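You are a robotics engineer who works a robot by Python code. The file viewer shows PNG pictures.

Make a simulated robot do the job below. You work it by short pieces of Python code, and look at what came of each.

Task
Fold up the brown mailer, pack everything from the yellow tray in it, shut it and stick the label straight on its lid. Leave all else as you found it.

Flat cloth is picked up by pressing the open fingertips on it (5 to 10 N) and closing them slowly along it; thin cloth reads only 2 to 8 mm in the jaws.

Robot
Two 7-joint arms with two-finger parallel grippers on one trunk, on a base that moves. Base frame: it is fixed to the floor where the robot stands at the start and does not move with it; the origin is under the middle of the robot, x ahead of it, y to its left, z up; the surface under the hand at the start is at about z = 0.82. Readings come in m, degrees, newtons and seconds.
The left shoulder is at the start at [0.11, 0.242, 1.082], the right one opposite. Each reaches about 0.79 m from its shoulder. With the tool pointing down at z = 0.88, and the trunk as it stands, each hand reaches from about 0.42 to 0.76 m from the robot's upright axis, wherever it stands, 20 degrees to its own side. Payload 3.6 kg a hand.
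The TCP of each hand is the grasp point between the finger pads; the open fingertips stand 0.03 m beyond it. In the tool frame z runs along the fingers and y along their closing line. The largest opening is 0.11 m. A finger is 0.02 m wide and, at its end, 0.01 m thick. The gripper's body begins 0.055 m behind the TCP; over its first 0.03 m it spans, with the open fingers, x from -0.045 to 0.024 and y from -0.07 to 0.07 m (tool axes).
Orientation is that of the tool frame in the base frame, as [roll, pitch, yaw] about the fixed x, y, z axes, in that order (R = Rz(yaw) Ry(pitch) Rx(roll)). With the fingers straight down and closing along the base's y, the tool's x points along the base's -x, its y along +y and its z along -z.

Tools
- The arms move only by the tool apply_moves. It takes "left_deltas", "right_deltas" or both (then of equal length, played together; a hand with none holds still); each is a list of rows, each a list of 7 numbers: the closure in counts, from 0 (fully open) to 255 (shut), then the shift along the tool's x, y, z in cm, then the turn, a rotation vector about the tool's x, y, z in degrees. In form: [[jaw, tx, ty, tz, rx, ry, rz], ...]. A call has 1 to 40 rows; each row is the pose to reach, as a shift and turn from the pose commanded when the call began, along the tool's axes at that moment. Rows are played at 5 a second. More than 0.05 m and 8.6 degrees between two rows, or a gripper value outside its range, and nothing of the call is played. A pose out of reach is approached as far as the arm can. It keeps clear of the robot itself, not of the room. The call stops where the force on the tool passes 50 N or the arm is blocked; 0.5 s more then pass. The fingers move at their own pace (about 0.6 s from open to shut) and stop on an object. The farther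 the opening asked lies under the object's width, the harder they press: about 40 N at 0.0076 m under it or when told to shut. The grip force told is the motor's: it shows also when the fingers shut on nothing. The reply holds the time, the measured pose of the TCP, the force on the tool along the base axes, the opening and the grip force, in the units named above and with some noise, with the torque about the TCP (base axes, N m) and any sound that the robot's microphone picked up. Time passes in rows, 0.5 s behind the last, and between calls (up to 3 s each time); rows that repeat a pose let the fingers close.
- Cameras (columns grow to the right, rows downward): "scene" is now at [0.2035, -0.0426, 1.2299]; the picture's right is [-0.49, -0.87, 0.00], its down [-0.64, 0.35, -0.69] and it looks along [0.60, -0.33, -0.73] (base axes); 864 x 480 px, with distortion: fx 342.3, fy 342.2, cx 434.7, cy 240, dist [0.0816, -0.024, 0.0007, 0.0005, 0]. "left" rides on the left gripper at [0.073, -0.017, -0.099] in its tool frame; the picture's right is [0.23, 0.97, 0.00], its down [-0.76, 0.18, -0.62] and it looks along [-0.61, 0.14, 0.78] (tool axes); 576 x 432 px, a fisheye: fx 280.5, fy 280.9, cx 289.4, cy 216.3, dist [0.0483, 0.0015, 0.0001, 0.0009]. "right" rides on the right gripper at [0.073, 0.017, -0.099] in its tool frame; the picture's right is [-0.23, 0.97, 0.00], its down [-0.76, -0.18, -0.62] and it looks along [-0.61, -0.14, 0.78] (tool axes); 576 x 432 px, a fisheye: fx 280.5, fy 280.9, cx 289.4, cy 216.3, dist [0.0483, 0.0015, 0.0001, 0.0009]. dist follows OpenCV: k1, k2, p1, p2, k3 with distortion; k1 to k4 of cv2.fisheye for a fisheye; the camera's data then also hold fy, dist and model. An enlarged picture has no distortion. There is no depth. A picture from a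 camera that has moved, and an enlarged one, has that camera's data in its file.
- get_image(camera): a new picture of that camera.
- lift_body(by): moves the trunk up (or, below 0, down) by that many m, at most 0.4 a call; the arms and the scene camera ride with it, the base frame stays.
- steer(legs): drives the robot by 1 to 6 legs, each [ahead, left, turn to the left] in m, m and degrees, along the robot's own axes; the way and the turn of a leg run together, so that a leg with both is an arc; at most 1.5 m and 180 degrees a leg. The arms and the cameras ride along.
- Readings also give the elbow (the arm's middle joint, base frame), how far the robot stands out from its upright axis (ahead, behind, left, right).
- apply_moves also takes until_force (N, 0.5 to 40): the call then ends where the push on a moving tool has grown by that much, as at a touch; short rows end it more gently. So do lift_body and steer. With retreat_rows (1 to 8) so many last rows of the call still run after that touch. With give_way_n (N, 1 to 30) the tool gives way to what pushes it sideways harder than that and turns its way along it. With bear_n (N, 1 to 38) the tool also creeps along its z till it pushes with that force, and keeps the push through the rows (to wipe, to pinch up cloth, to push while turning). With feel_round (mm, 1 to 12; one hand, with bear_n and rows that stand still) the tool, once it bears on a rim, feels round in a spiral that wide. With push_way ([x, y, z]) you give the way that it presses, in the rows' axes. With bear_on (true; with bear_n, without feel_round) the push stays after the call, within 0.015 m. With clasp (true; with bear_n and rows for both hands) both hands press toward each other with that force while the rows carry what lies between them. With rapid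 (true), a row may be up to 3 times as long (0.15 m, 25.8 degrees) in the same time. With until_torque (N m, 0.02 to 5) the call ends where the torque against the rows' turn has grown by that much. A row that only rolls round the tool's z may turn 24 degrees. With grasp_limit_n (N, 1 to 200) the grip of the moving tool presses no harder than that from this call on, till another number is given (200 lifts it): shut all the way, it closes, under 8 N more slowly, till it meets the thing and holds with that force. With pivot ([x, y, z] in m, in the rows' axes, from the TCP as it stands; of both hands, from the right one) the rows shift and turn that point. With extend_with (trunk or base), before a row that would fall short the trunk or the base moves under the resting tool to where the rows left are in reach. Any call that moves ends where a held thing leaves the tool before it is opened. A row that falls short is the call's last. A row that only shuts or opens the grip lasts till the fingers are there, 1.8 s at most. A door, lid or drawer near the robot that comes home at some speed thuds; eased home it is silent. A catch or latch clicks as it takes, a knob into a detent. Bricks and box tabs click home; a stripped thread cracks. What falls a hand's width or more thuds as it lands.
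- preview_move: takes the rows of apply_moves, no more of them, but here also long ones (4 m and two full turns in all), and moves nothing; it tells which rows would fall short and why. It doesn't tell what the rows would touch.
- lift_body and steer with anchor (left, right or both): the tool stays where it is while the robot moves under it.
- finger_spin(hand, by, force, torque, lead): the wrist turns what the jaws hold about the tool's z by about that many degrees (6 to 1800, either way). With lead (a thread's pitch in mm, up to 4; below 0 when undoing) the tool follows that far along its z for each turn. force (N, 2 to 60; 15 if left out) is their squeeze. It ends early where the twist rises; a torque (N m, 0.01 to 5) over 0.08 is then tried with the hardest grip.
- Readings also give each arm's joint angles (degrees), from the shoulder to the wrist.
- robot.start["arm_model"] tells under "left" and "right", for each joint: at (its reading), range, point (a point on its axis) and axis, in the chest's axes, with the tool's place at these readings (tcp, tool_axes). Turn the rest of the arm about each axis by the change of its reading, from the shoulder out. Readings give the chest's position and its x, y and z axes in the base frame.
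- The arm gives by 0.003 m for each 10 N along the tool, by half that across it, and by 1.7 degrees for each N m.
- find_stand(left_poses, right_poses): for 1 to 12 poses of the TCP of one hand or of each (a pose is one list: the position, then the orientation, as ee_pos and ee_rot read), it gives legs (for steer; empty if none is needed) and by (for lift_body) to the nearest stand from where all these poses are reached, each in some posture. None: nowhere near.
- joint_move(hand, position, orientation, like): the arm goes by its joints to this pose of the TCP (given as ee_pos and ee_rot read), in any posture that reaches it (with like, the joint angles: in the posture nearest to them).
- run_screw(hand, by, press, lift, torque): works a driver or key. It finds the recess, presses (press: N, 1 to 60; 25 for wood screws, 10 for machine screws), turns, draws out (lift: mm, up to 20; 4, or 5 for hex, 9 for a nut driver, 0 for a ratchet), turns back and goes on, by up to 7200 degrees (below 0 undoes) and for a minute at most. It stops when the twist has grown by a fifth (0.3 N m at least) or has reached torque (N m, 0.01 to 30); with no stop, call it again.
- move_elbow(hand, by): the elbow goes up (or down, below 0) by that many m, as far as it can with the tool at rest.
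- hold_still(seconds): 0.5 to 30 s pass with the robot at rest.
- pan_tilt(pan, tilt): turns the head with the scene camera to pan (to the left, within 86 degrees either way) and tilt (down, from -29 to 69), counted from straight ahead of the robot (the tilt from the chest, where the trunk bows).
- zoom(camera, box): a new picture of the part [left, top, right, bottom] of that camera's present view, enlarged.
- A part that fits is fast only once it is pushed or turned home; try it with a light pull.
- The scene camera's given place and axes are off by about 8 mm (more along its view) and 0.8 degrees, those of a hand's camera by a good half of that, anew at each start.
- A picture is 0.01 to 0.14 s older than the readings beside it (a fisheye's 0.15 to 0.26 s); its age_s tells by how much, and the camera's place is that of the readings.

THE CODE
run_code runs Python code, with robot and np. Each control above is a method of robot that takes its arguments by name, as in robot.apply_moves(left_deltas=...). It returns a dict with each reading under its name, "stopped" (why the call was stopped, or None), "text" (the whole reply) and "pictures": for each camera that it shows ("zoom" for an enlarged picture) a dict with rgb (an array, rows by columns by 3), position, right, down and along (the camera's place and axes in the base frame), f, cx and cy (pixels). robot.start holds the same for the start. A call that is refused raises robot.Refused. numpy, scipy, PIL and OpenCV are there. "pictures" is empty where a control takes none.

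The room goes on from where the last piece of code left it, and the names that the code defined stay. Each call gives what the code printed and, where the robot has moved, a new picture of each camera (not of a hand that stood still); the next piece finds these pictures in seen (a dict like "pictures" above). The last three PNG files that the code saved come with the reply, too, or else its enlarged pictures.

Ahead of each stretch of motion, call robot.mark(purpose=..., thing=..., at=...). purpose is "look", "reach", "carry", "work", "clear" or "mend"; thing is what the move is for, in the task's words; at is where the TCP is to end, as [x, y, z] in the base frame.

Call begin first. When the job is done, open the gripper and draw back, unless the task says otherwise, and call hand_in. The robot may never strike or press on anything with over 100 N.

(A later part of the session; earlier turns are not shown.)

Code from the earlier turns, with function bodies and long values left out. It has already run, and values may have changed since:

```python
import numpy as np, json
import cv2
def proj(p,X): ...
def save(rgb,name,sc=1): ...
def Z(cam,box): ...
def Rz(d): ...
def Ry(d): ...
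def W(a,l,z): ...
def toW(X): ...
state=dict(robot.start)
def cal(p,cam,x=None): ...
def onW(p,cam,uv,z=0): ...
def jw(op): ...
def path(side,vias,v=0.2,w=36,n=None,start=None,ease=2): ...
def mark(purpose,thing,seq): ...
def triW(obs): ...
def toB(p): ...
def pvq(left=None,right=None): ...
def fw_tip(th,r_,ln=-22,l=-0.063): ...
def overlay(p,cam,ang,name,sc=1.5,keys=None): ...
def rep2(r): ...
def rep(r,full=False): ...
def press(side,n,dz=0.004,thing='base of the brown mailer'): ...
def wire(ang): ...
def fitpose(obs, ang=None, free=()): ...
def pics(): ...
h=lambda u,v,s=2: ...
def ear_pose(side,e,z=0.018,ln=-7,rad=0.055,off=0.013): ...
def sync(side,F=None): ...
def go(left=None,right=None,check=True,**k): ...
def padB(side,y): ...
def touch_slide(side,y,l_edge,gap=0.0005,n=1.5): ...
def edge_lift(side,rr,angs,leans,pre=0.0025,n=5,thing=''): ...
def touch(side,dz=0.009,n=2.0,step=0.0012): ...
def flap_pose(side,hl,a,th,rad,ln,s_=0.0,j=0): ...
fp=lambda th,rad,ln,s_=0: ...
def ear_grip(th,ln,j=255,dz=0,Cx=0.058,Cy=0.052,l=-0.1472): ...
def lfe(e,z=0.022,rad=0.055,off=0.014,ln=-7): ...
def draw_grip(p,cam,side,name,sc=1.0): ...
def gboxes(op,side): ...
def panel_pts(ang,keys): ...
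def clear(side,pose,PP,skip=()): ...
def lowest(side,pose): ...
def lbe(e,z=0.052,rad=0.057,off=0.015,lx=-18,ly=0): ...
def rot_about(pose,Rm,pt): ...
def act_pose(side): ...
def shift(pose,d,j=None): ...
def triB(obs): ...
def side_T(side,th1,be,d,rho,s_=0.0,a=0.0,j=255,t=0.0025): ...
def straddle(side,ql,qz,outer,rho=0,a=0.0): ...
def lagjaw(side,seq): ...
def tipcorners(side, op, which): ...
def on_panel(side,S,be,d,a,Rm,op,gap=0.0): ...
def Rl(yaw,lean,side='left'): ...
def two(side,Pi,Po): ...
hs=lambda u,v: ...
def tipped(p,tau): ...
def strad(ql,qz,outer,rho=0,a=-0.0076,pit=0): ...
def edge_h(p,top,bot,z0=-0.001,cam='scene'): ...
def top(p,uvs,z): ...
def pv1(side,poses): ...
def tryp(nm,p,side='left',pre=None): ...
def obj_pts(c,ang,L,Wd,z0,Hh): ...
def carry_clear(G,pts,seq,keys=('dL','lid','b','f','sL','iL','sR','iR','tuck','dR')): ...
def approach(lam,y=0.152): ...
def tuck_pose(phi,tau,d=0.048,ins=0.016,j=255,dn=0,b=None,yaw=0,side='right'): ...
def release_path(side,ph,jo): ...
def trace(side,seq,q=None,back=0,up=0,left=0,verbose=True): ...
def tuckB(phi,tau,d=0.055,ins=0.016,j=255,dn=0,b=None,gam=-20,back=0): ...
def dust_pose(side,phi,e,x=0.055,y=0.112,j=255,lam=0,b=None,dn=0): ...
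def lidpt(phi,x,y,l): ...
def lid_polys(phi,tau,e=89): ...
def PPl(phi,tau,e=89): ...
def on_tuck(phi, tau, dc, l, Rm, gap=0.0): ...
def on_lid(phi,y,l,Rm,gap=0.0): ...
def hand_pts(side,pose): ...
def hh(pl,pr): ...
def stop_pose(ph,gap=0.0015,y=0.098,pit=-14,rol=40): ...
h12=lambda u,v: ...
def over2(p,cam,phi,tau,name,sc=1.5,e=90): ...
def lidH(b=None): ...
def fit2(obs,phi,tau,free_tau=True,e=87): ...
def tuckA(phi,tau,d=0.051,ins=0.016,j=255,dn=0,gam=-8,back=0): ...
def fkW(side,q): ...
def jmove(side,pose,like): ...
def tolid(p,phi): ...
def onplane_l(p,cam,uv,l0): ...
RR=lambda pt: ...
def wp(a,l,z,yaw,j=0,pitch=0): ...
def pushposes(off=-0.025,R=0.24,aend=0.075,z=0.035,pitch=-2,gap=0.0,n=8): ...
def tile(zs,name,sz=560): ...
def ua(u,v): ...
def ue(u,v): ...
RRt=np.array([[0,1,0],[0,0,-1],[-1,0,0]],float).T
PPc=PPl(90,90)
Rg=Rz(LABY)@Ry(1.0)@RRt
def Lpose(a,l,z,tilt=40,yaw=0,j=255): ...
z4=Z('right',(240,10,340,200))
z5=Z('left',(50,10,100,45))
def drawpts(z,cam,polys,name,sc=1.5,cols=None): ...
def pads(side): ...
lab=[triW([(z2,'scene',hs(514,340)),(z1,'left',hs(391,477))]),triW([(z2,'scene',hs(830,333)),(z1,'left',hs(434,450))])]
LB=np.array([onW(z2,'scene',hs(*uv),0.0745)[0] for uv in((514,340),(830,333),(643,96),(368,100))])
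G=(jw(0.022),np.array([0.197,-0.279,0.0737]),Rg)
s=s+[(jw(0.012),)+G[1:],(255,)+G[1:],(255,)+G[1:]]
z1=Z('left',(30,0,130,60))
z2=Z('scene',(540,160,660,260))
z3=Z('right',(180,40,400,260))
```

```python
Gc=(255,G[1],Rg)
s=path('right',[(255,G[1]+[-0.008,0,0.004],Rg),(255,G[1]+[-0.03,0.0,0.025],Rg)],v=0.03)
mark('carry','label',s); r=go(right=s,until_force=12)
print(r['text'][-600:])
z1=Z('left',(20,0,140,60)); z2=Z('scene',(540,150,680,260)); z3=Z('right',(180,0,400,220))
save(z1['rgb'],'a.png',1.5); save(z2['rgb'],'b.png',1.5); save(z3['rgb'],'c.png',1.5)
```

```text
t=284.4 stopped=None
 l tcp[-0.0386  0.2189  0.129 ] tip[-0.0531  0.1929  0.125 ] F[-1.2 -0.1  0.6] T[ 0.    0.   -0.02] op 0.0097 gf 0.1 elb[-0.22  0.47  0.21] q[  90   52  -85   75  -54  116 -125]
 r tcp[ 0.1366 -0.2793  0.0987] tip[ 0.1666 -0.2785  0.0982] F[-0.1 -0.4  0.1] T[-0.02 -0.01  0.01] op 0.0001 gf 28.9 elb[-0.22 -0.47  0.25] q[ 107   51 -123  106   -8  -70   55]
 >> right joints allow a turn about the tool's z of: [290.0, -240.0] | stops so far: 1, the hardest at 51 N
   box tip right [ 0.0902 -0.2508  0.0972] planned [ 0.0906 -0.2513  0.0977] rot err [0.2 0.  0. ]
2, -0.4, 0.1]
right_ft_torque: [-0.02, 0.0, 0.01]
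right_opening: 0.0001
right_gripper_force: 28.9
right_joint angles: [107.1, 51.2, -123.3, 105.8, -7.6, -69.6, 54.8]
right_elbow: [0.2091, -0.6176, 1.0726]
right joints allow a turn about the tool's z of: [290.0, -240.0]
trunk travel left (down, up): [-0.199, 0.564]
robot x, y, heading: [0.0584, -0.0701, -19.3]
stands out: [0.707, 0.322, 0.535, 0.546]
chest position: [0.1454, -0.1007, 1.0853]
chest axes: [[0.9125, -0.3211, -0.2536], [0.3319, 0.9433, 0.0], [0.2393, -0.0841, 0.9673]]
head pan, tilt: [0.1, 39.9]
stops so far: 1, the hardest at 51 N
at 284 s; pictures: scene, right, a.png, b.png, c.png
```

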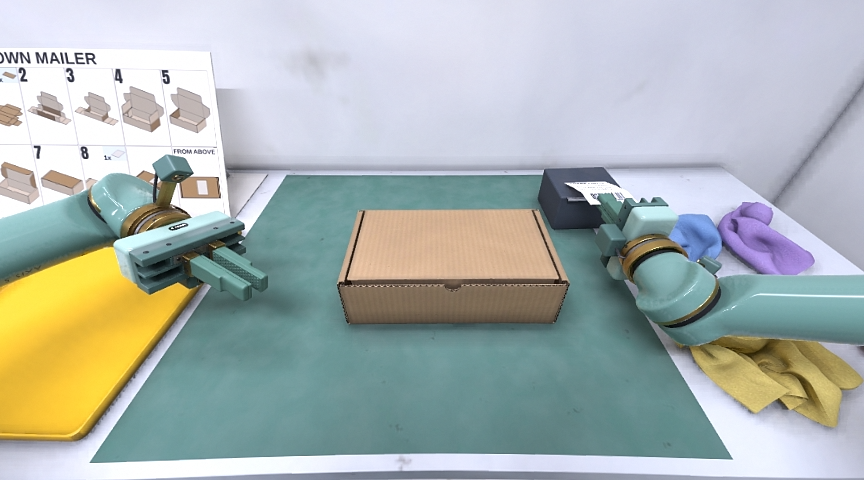

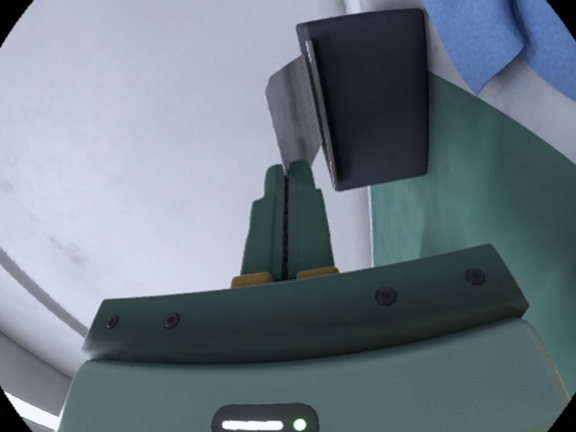

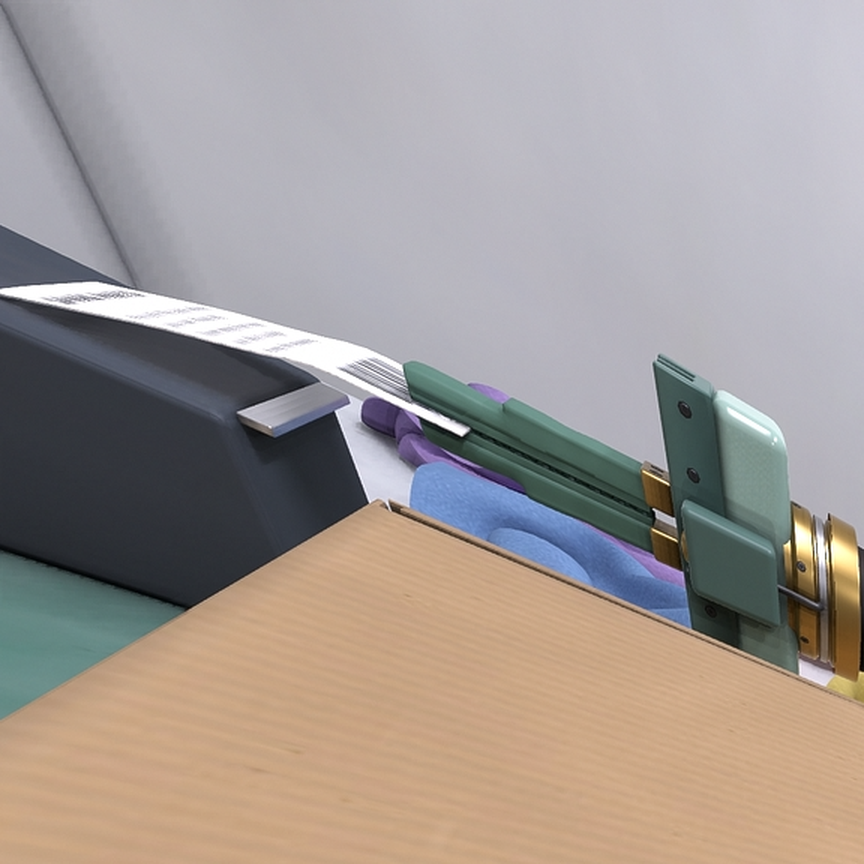

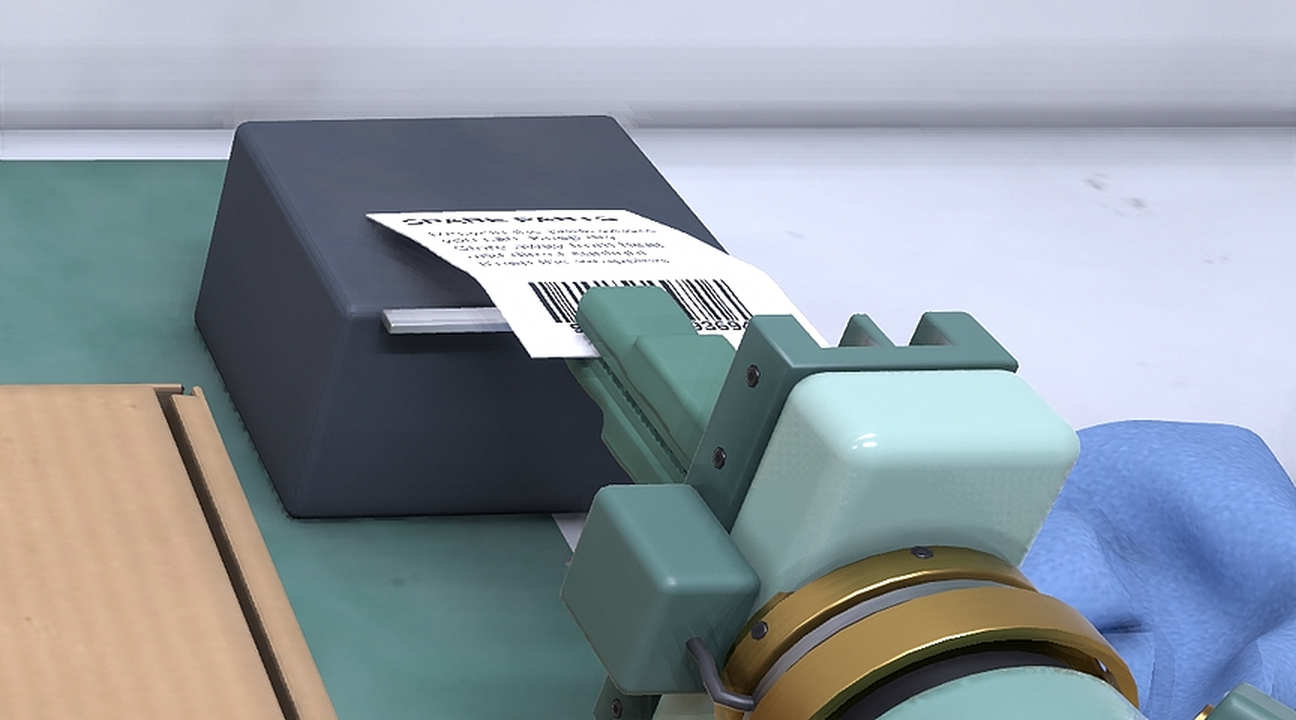

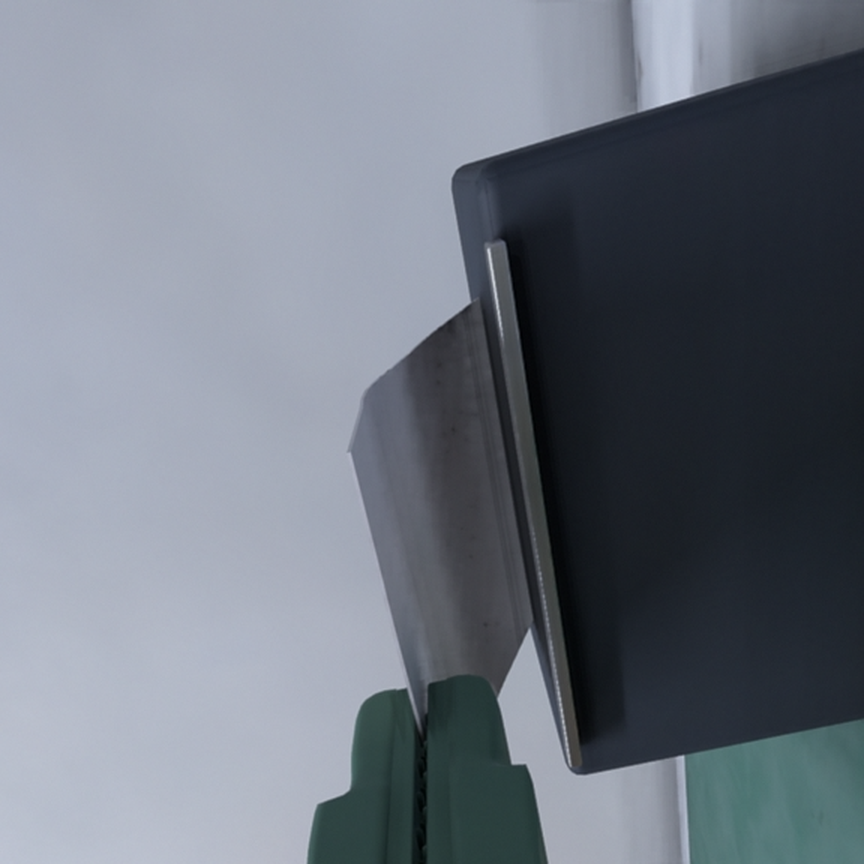

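```python
def Rlab(a,l,z,tilt,j=255,yaw=0.4): return (j,np.array([a,l,z]),Rz(yaw)@Ry(tilt)@RRt)
hovR=Rlab(0.045,-0.0165,0.165,3)
sR=path('right',[Rlab(0.15,-0.272,0.135,1,yaw=1.4),Rlab(0.11,-0.22,0.165,2,yaw=1.0),Rlab(0.06,-0.10,0.17,3),hovR],v=0.13)
hovL=Lpose(0.118,0.045,0.125,38,5)
sL=path('left',[Lpose(0.04,0.13,0.135,65,-12,245),hovL],n=len(sR))
print(len(sR),pvq(sL,sR))
print([hh(a,b)[0] for a,b in zip(sL,sR)]); print([clear('left',a,PPc)[0][0] for a in sL]); print([clear('right',a,PPc)[0][0] for a in sR])
# later steps
plR=[Rlab(0.043,-0.0165,0.125,5),Rlab(0.038,-0.0165,0.099,18),Rlab(0.038,-0.0165,0.101,18,jw(0.006)),Rlab(0.01,-0.0165,0.11,18,jw(0.006)),Rlab(-0.01,-0.06,0.13,25,jw(0.006))]
s2R=path('right',plR,start=hovR); 
s2L=path('left',[Lpose(0.118,-0.028,0.10,38,5),Lpose(0.118,-0.028,0.092,38,5),Lpose(0.08,-0.028,0.092,38,10)],start=hovL,n=len(s2R))
print(pvq(sL[::2]+[sL[-1]]+s2L,sR[::2]+[sR[-1]]+s2R))
trace('right',sR[::4]+s2R); trace('left',sL[::4]+s2L[::2]);
```

```text
15 every row is in reach
[423.8, 411.9, 391.5, 363.6, 332.1, 299.9, 269.5, 239.7, 211.1, 186.1, 160.6, 127.2, 98.9, 84.0, 80.6]
[77.1, 68.9, 61.2, 55.1, 49.7, 45.3, 42.8, 41.9, 40.3, 39.8, 38.7, 37.4, 35.7, 34.2, 33.6]
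[58.8, 56.9, 55.6, 52.5, 37.9, 26.8, 25.8, 27.5, 30.6, 33.8, 37.2, 39.7, 41.4, 42.1, 42.2]
every row is in reach
[ 108   52 -123  107   -7  -70   54] 0.0 0.0 elb [-0.22 -0.47  0.26] wr [-0.05 -0.28  0.11]
[ 114   53 -119  123   10  -83   46] 0.0 0.0 elb [-0.22 -0.48  0.28] wr [-0.1  -0.24  0.17]
[ 106   39 -109  130   27 -109   50] 0.0 0.0 elb [-0.17 -0.42  0.26] wr [-0.15 -0.14  0.18]
[  96   21  -99  124   38 -129   53] 0.0 0.0 elb [-0.13 -0.33  0.21] wr [-0.17 -0.04  0.18]
[  94   16  -98  120   38 -132   53] 0.0 0.0 elb [-0.13 -0.3   0.2 ] wr [-0.17 -0.02  0.17]
[  92   16 -101  119   36 -131   55] 0.0 0.0 elb [-0.13 -0.3   0.18] wr [-0.18 -0.02  0.14]
[  91   16  -98  119   42 -129   53] 0.0 0.0 elb [-0.13 -0.3   0.18] wr [-0.18 -0.02  0.15]
[  91   16  -95  120   50 -130   52] 0.0 0.0 elb [-0.13 -0.3   0.18] wr [-0.18 -0.02  0.17]
[  86   16  -88  128   60 -144   56] 0.0 0.0 elb [-0.14 -0.31  0.16] wr [-0.21 -0.03  0.19]
[  86   21  -84  133   67 -146   56] 0.0 0.0 elb [-0.14 -0.33  0.17] wr [-0.21 -0.05  0.22]
[  87   23  -83  134   69 -146   55] 0.0 0.0 elb [-0.14 -0.34  0.17] wr [-0.21 -0.06  0.22]
[  90   52  -85   74  -55  116 -125] 0.0 0.0 elb [-0.21  0.47  0.21] wr [0.06 0.38 0.16]
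[  95   47  -83   73  -57   98 -114] 0.0 0.0 elb [-0.19  0.45  0.22] wr [0.08 0.35 0.21]
[101  40 -85  73 -64  83 -97] 0.0 0.0 elb [-0.17  0.42  0.25] wr [0.09 0.29 0.25]
[109  29 -92  68 -75  77 -77] 0.0 0.0 elb [-0.14  0.36  0.28] wr [0.1  0.2  0.29]
[111  24 -94  65 -78  77 -72] 0.0 0.0 elb [-0.13  0.34  0.29] wr [0.11 0.17 0.3 ]
[110  18 -94  62 -78  74 -68] 0.0 0.0 elb [-0.12  0.31  0.29] wr [0.11 0.13 0.29]
[108  18 -94  68 -81  67 -58] 0.0 0.0 elb [-0.12  0.31  0.27] wr [0.09 0.11 0.27]
[109  22 -95  79 -84  62 -47] 0.0 0.0 elb [-0.13  0.33  0.28] wr [0.06 0.11 0.27]
at 284 s; pictures: scene
```

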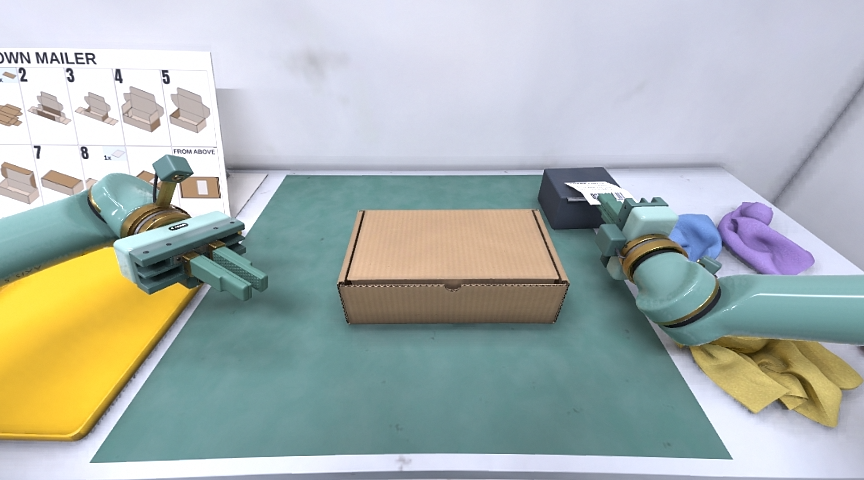

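```python
mark('carry','label',sR); r=go(sL,sR)
z1=Z('left',(100,0,480,260)); z2=Z('scene',(380,130,540,300)); z3=Z('right',(180,0,460,260))
save(z1['rgb'],'a.png',1.5); save(z2['rgb'],'b.png',1.5); save(z3['rgb'],'c.png',1.5)
```

```text
t=287.9 stopped=None
 l tcp[0.1164 0.063  0.1478] tip[0.1179 0.0445 0.1242] F[ 0.2  0.7 -1.1] T[ 0.02 -0.03 -0.01] op 0.0002 gf 30.8 elb[-0.13  0.34  0.29] q[111  25 -95  65 -76  76 -73]
 r tcp[ 0.0154 -0.0171  0.1675] tip[ 0.0454 -0.0168  0.1661] F[-0.4 -0.4 -0.2] T[ 0.03  0.   -0.01] op 0.0001 gf 29.2 elb[-0.12 -0.3   0.21] q[  96   16  -99  121   40 -133   55]
 >> left joints allow a turn about the tool's z of: [100.0, -270.0] | right joints allow a turn about the tool's z of: [210.0, -280.0] | stops so far: 1, the hardest at 51 N
   box tip left [0.0426 0.0724 0.1232] planned [0.0428 0.0729 0.124 ] rot err [-0.1  0.1 -0.1]
   box tip right [-0.0301  0.0113  0.1651] planned [-0.0305  0.0116  0.164 ] rot err [ 0.1 -0.4 -0. ]
at 288 s; pictures: scene, right, left, a.png, b.png, c.png
```

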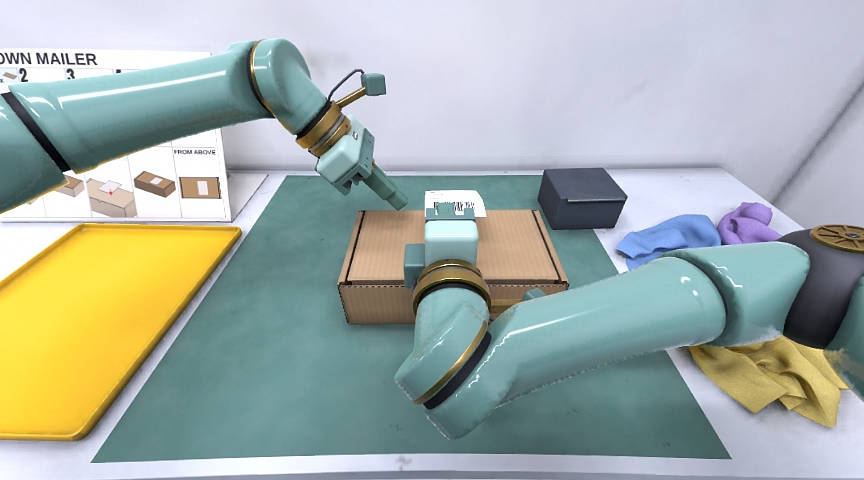

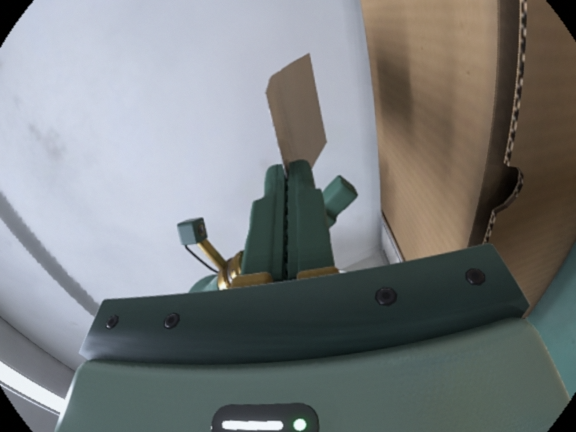

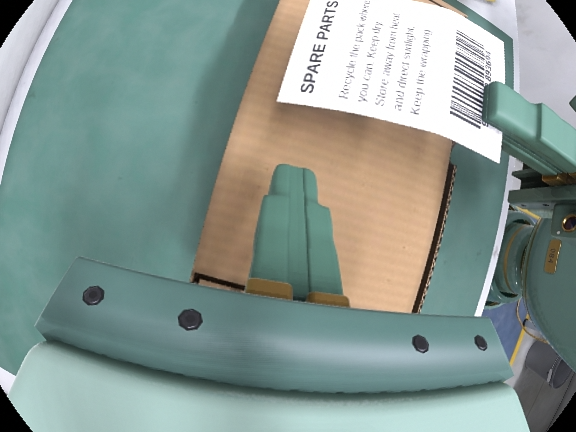

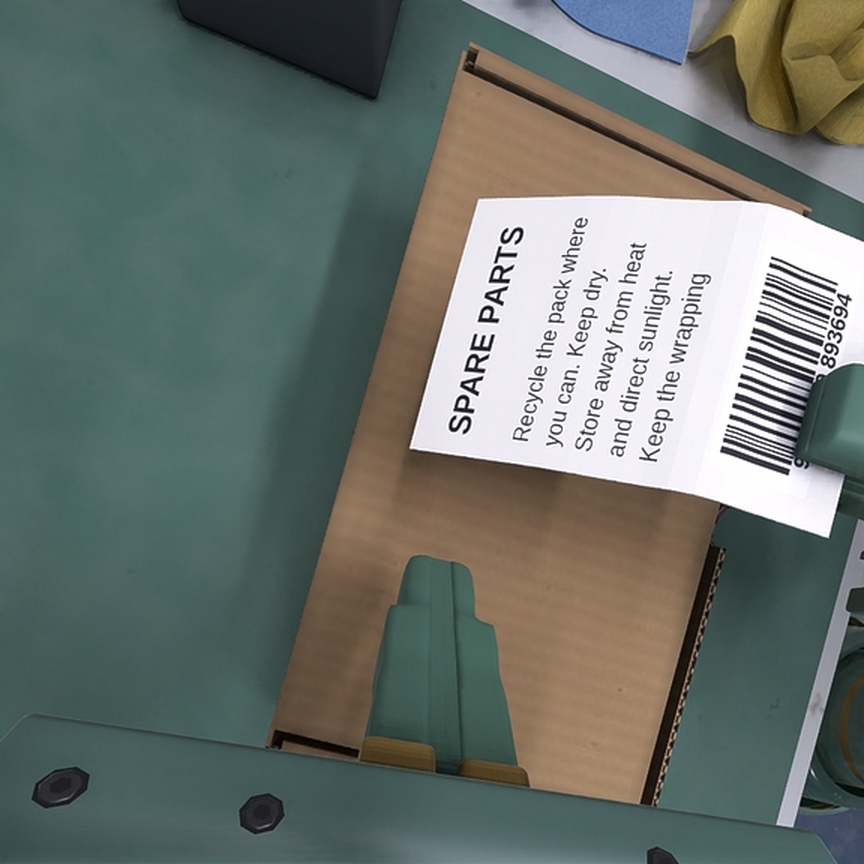

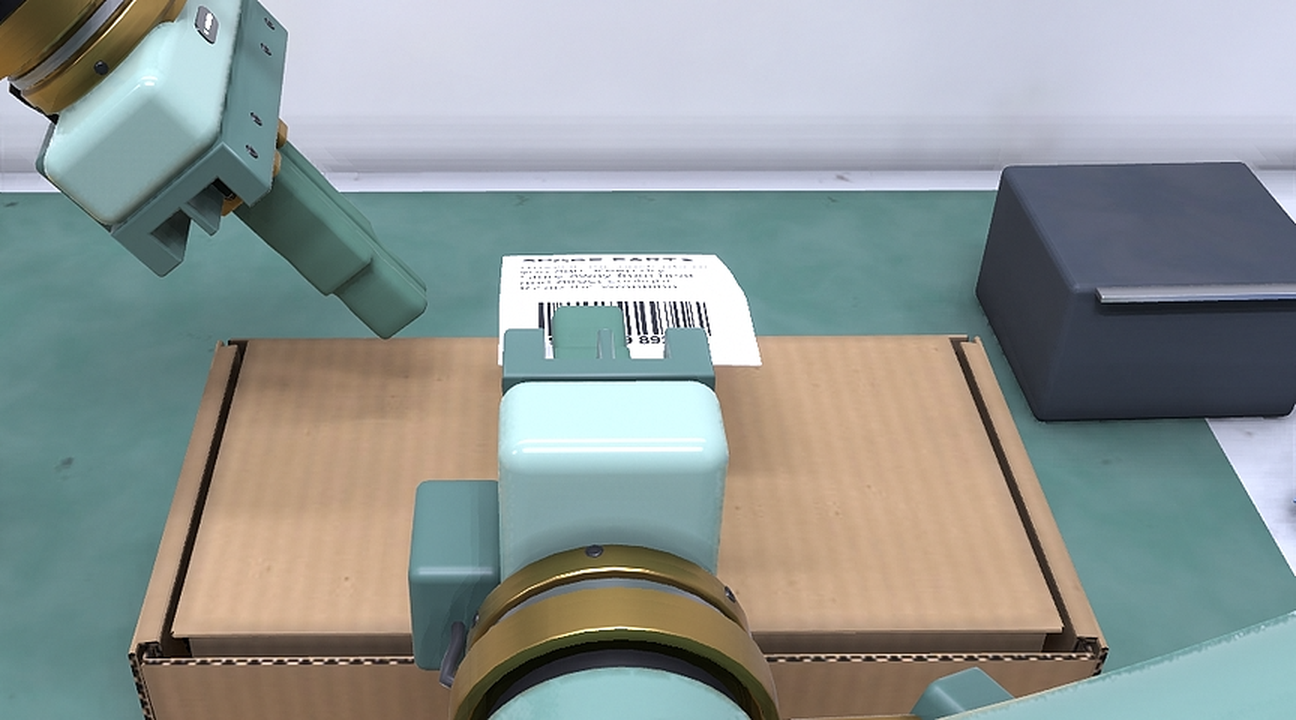

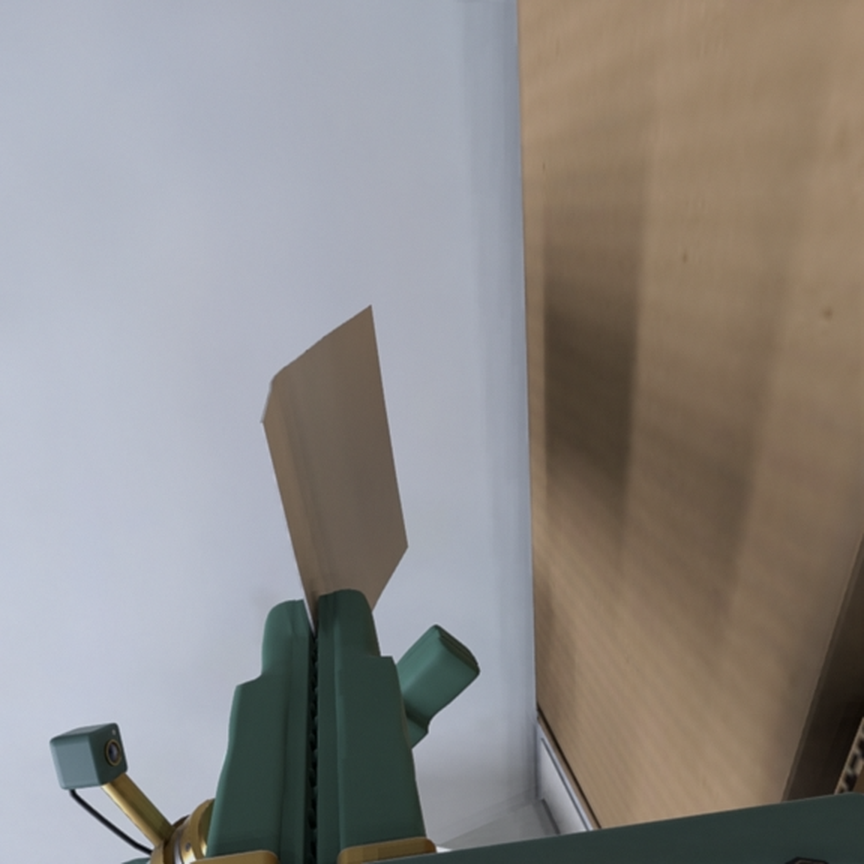

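```python
zp=Z('scene',(75,140,230,220)); save(zp['rgb'],'a.png',1.5)
z4=Z('left',(330,0,560,230)); save(z4['rgb'],'b.png',1.5)
T3=lambda *o:print(triW(list(o)))
print('far L');T3((z1,'left',hs(410,449)),(z2,'scene',hs(503,256)));T3((z1,'left',hs(410,449)),(z3,'right',hs(408,546)))
print('far R');T3((z1,'left',hs(479,198)),(z2,'scene',hs(716,254)));T3((z1,'left',hs(479,198)),(z3,'right',hs(371,305)))
print('near L');T3((z1,'left',hs(828,538)),(z2,'scene',hs(498,366)))
print('near R');T3((z2,'scene',hs(762,366)),(z3,'right',hs(263,422)))
print('hinge1 R');T3((z1,'left',hs(771,204)),(z2,'scene',hs(745,293)));T3((z1,'left',hs(771,204)),(z3,'right',hs(274,378)))
print('box BL');T3((z1,'left',hs(267,747)),(z2,'scene',hs(217,342)))
print('box BR');T3((z1,'left',hs(472,44)),(z2,'scene',hs(979,338)))
print('box FR');T3((z1,'left',hs(810,207)),(z2,'scene',hs(1106,645)))
print('lid BL',onW(z1,'left',hs(283,744),0.0857),onW(z2,'scene',hs(248,341),0.0857))
print('lid BR',onW(z1,'left',hs(471,72),0.0857),onW(z2,'scene',hs(950,338),0.0857))
print('lid FL',onW(z2,'scene',hs(174,633),0.0857),'FR',onW(z2,'scene',hs(1062,630),0.0857))
print('lid front edge L cam',onW(z1,'left',hs(641,802),0.0857),onW(z1,'left',hs(718,510),0.0857))
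```

```text
far L
(array([0.1369, 0.0096, 0.1353]), array([0.0004, 0.0004]))
(array([0.1372, 0.0088, 0.1351]), array([0.0003, 0.0003]))
far R
(array([ 0.1377, -0.0666,  0.1352]), array([0.0001, 0.0001]))
(array([ 0.1378, -0.0669,  0.1353]), array([0.0001, 0.0001]))
near L
(array([0.0285, 0.0081, 0.1648]), array([0.0005, 0.0005]))
near R
(array([ 0.0282, -0.068 ,  0.1647]), array([0.0004, 0.0004]))
hinge1 R
(array([ 0.0678, -0.067 ,  0.1637]), array([0.0001, 0.0001]))
(array([ 0.0677, -0.0672,  0.1637]), array([0.0001, 0.0001]))
box BL
(array([0.1596, 0.1213, 0.0815]), array([0.003, 0.003]))
box BR
(array([ 0.1581, -0.1753,  0.0841]), array([0.0001, 0.0001]))
box FR
(array([-0.0056, -0.1767,  0.084 ]), array([0.0006, 0.0006]))
lid BL [[0.1536 0.1144 0.0857]] [[0.1553 0.1109 0.0857]]
lid BR [[ 0.1553 -0.1628  0.0857]] [[ 0.1558 -0.1631  0.0857]]
lid FL [[-0.0016  0.1094  0.0857]] FR [[-0.0014 -0.1636  0.0857]]
lid front edge L cam [[-0.0009  0.1031  0.0857]] [[ 0.0002 -0.0309  0.0857]]
at 288 s; pictures: a.png, b.png
```

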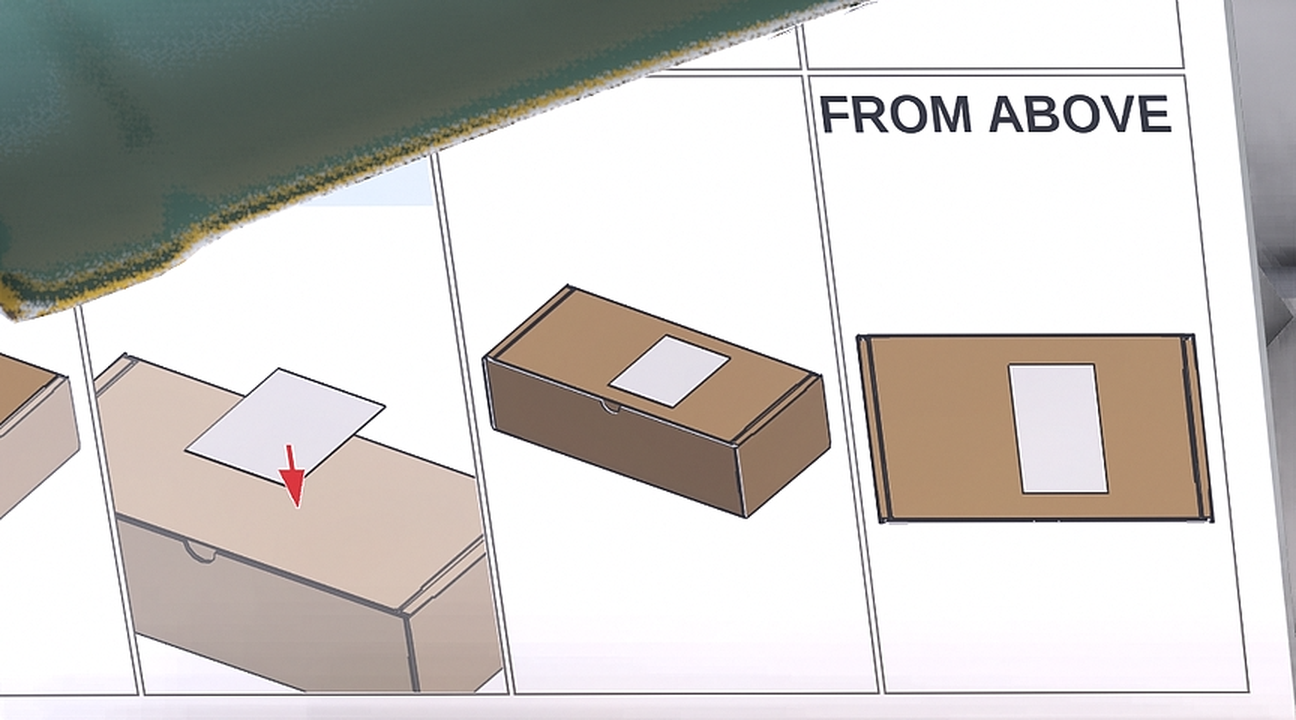

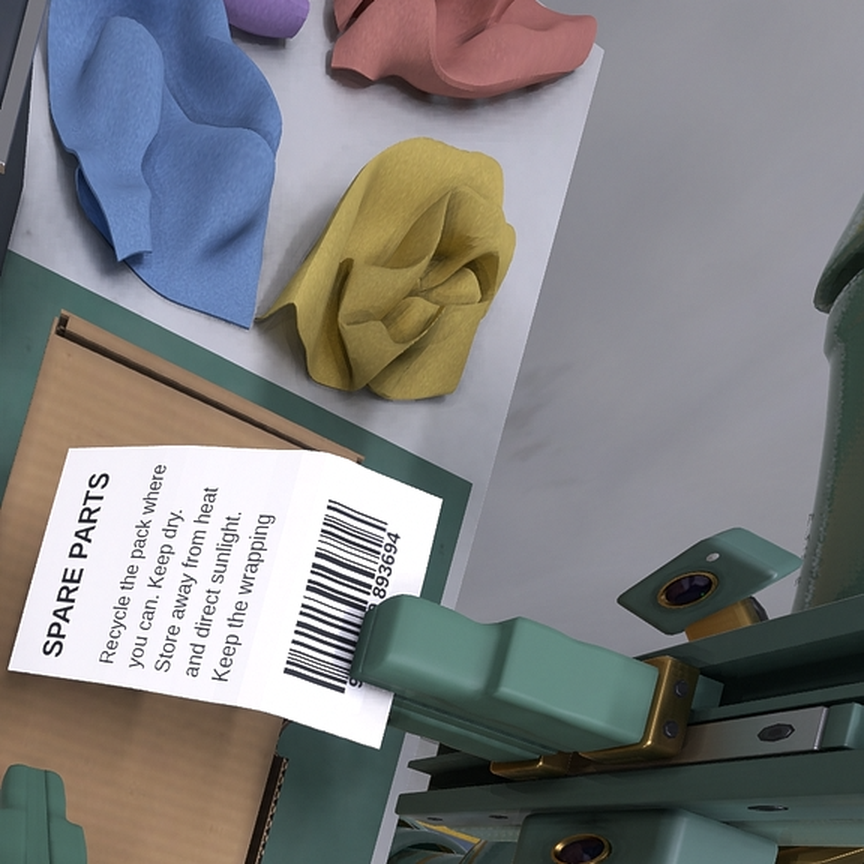

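```python
zp2=Z('scene',(172,168,228,208)); save(zp2['rgb'],'a.png',1.5)
Hh=cv2.getPerspectiveTransform(np.float32([(857,335),(1195,335),(1214,522),(880,522)]),np.float32([(0.084,0.151),(0.084,-0.151),(-0.084,-0.151),(-0.084,0.151)]))
Lg=cv2.perspectiveTransform(np.float32([[(1008,364),(1094,364),(1108,493),(1023,493)]]),Hh)[0]; print(Lg,Lg.mean(0))
```

```text
[[ 0.0582  0.019 ]
 [ 0.0582 -0.058 ]
 [-0.0577 -0.058 ]
 [-0.0577  0.0187]] [ 0.0003 -0.0195]
at 288 s; pictures: a.png
```

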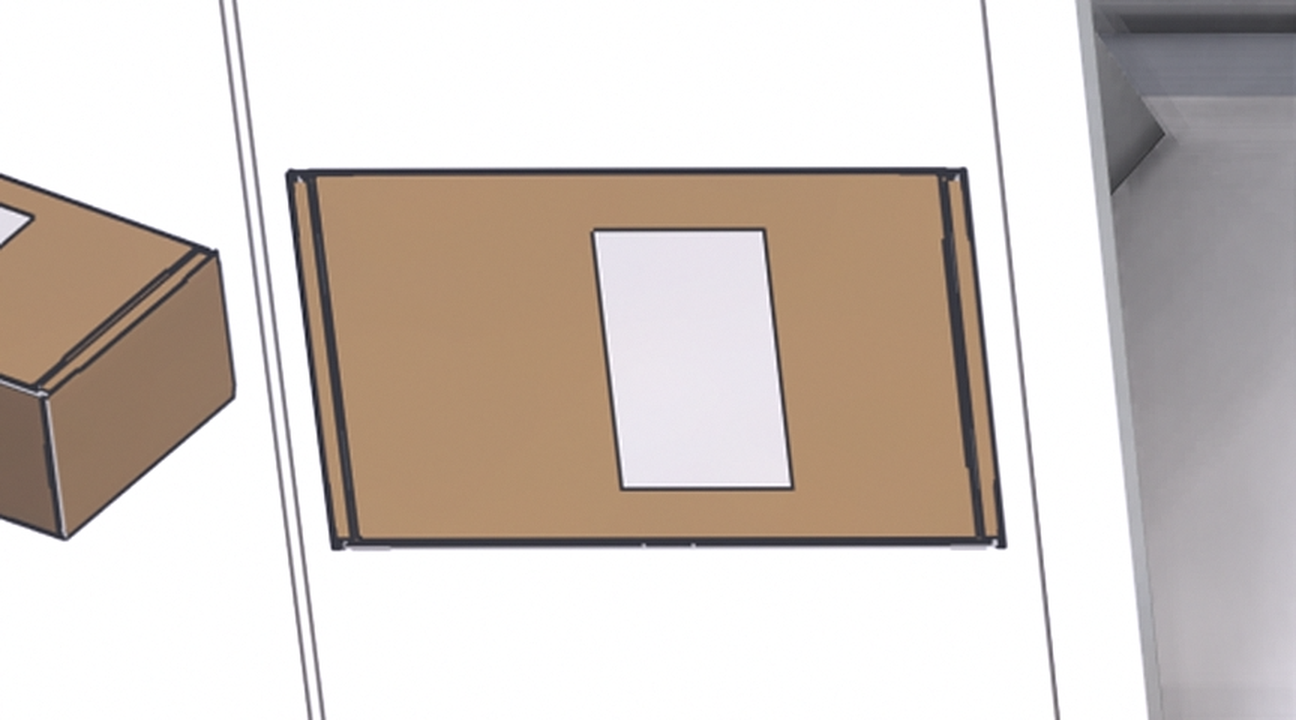

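```python
lT=-0.0334; zL=0.0855; yw=0.2
sA=path('right',[Rlab(0.0437,lT+0.003,0.14,4,yaw=yw),Rlab(0.0435,lT,zL+0.036,5,yaw=yw)],v=0.07,ease=1)
sB=path('right',[Rlab(0.0403,lT,zL+0.027,7,yaw=yw),Rlab(0.0382,lT,zL+0.020,10,yaw=yw),Rlab(0.0374,lT,zL+0.013,15,yaw=yw)],v=0.025,w=10,start=sA[-1],ease=1)
sR=sA+sB
sL=path('left',[Lpose(0.116,0.008,0.11,38,5)],n=len(sR))
print(len(sA),len(sB),[clear('right',a,PPc)[0] for a in sR[-3:]],hh(sL[-1],sR[-1]))
mark('carry','label',sR); r=go(sL,sR)
z1=Z('left',(100,0,480,260)); z2=Z('scene',(380,170,580,320)); z3=Z('right',(180,0,460,260))
save(z1['rgb'],'a.png',1.5); save(z2['rgb'],'b.png',1.5); save(z3['rgb'],'c.png',1.5)
```

```text
5 7 [(6.3, 'f+', 'lid'), (4.7, 'f+t', 'lid'), (3.9, 'f+t', 'lid')] (71.0, 'f+t', 'R')
t=290.7 stopped=None
 l tcp[0.1151 0.0252 0.1338] tip[0.1166 0.0067 0.1102] F[-0.2 -0.4 -0.1] T[0.01 0.03 0.02] op 0.0002 gf 30.9 elb[-0.13  0.32  0.29] q[110  20 -95  64 -77  73 -69]
 r tcp[ 0.0082 -0.0339  0.1069] tip[ 0.0372 -0.0338  0.0991] F[-1.8  0.6 -0.1] T[-0.02  0.   -0.03] op 0.0001 gf 29.0 elb[-0.14 -0.32  0.19] q[  92   19  -99  122   44 -127   54]
 >> left joints allow a turn about the tool's z of: [100.0, -250.0] | right joints allow a turn about the tool's z of: [210.0, -270.0] | stops so far: 1, the hardest at 51 N
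   box tip left [0.0412 0.0346 0.1092] planned [0.0406 0.0359 0.109 ] rot err [-0.1  0.1 -0.1]
   box tip right [-0.0383 -0.0056  0.0981] planned [-0.0381 -0.0053  0.0975] rot err [0.2 0.  0.1]
at 291 s; pictures: scene, right, left, a.png, b.png, c.png
```

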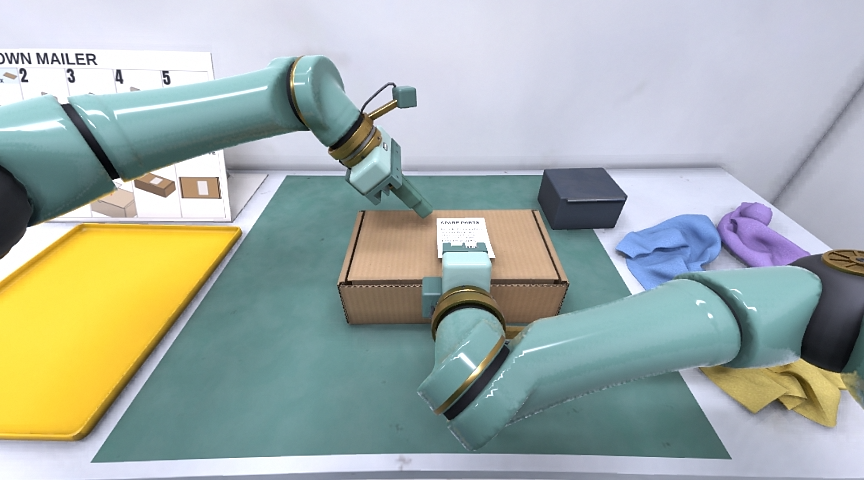

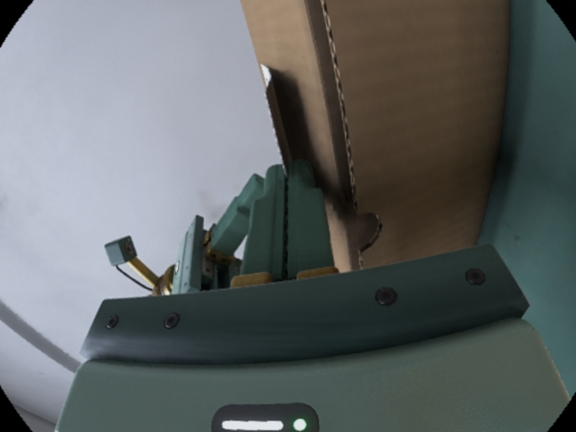

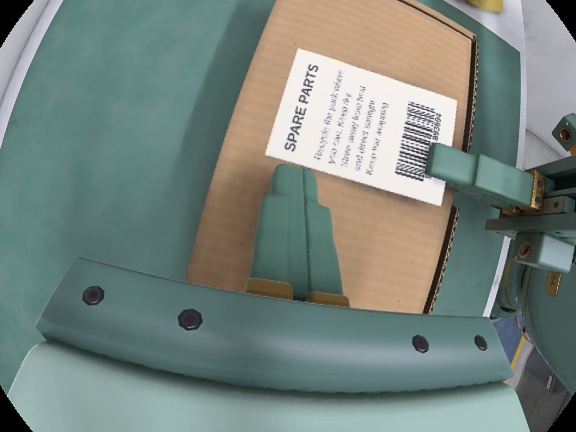

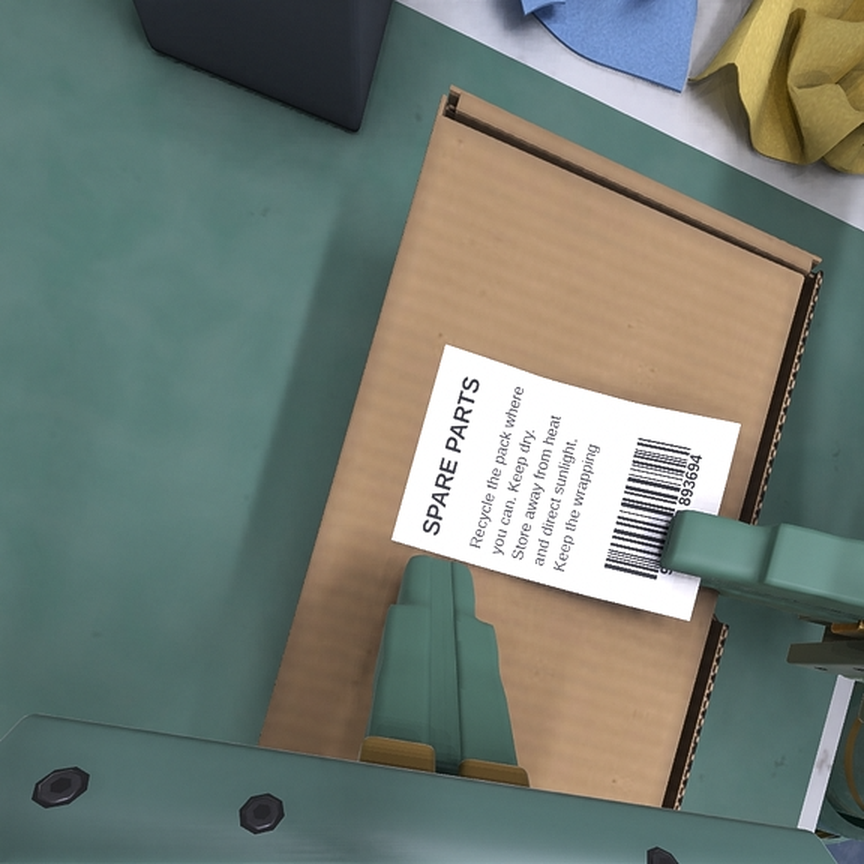

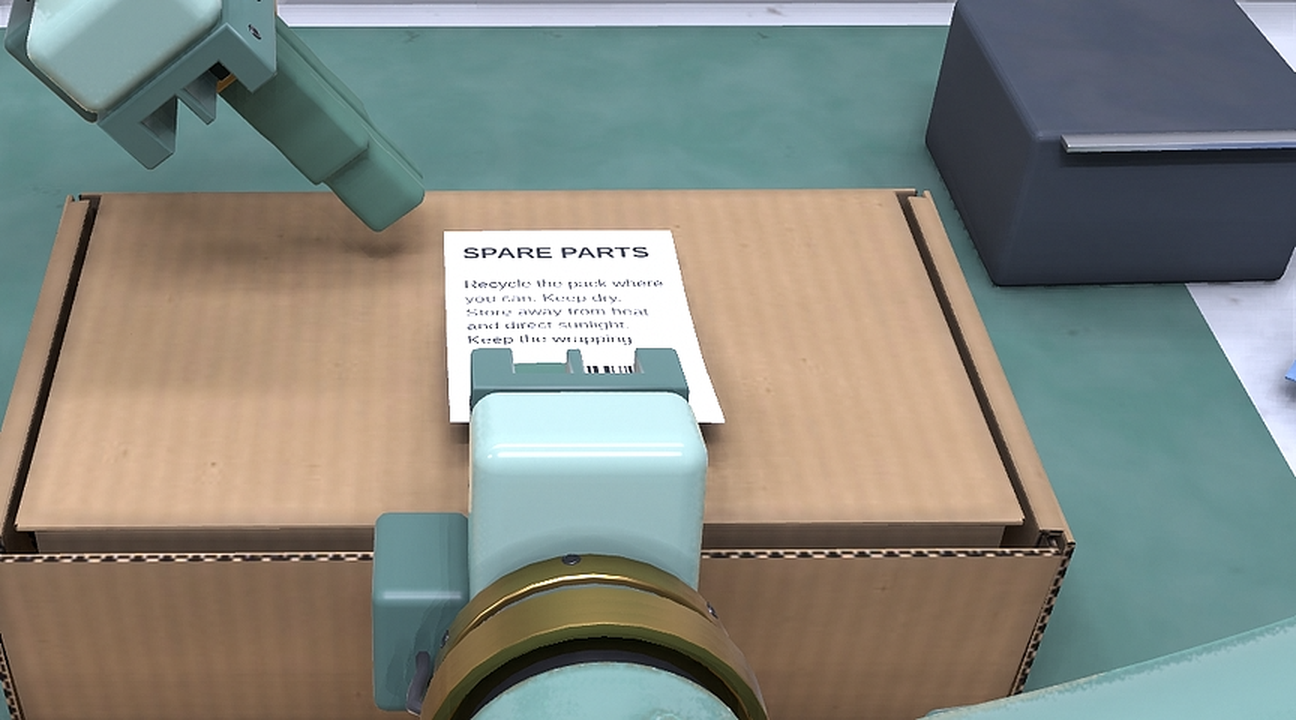

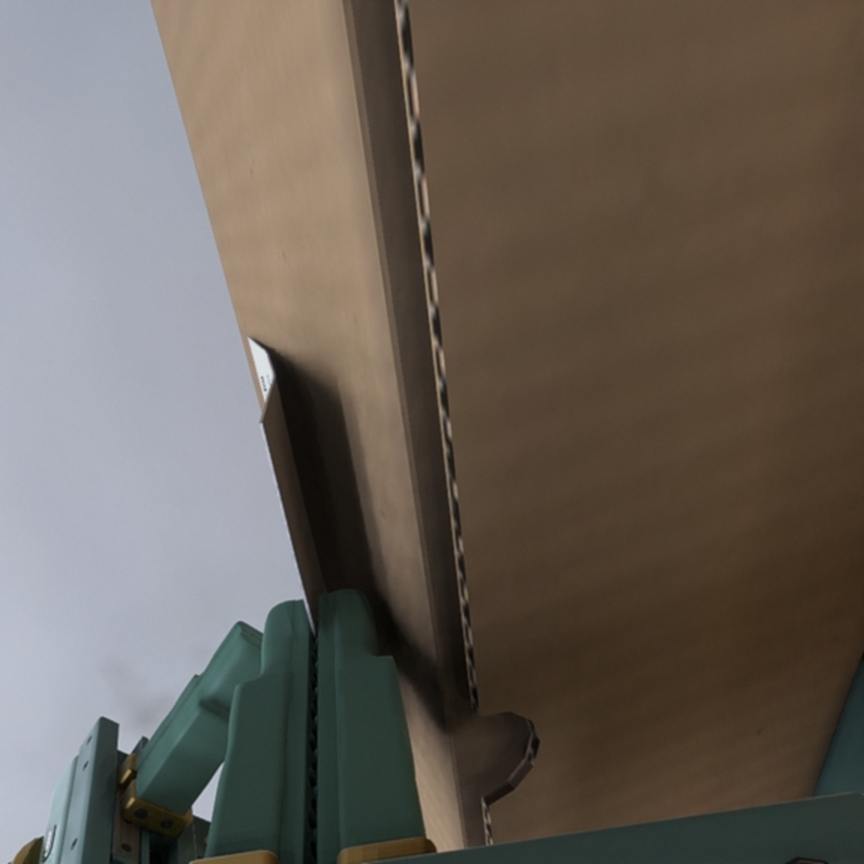

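```python
def lidfit(z,cam,cor,pts):
    Hh=cv2.getPerspectiveTransform(np.float32(cor),np.float32([(0.0795,0.1375),(0.0795,-0.1375),(-0.0795,-0.1375),(-0.0795,0.1375)]))
    return cv2.perspectiveTransform(np.float32([pts]),Hh)[0]
print(lidfit(z2,'scene',[(102,195),(896,191),(1022,521),(18,527)],[(443,231),(670,230)]))
fl=onW(z1,'left',hs(391,540),0.0855)[0]; fr=onW(z1,'left',hs(446,345),0.0855)[0]; print(fl,fr,np.degrees(np.arctan2(fr[0]-fl[0],fl[1]-fr[1])))
b1=onW(z1,'left',hs(259,745),0.0855)[0]; b2=onW(z1,'left',hs(441,110),0.0855)[0]; print(b1,b2,np.degrees(np.arctan2(b2[0]-b1[0],b1[1]-b2[1])))
f1=onW(z1,'left',hs(662,806),0.0855)[0]; f2=onW(z1,'left',hs(803,275),0.0855)[0]; print(f1,f2,np.degrees(np.arctan2(f2[0]-f1[0],f1[1]-f2[1])))
T3((z1,'left',hs(690,621)),(z2,'scene',hs(450,422)));T3((z1,'left',hs(740,423)),(z2,'scene',hs(725,422)))
T3((z1,'left',hs(391,540)),(z2,'scene',hs(443,231)));T3((z1,'left',hs(446,345)),(z2,'scene',hs(670,230)))
```

```text
[[ 0.0573  0.0198]
 [ 0.0572 -0.0565]]
[ 0.1331 -0.0089  0.0855] [ 0.1331 -0.0839  0.0855] 0.023849295500528576
[0.1581 0.0748 0.0855] [ 0.1579 -0.1644  0.0855] -0.05349855657393305
[-0.0011  0.0619  0.0855] [-0.0004 -0.1657  0.0855] 0.1586995003902645
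(array([ 0.0214, -0.0089,  0.1025]), array([0.0007, 0.0007]))
(array([ 0.0222, -0.0847,  0.1017]), array([0.0006, 0.0006]))
(array([ 0.133 , -0.0077,  0.0866]), array([0.001, 0.001]))
(array([ 0.133 , -0.0828,  0.0866]), array([0.0003, 0.0003]))
at 291 s; pictures: none, as the robot has not moved
```

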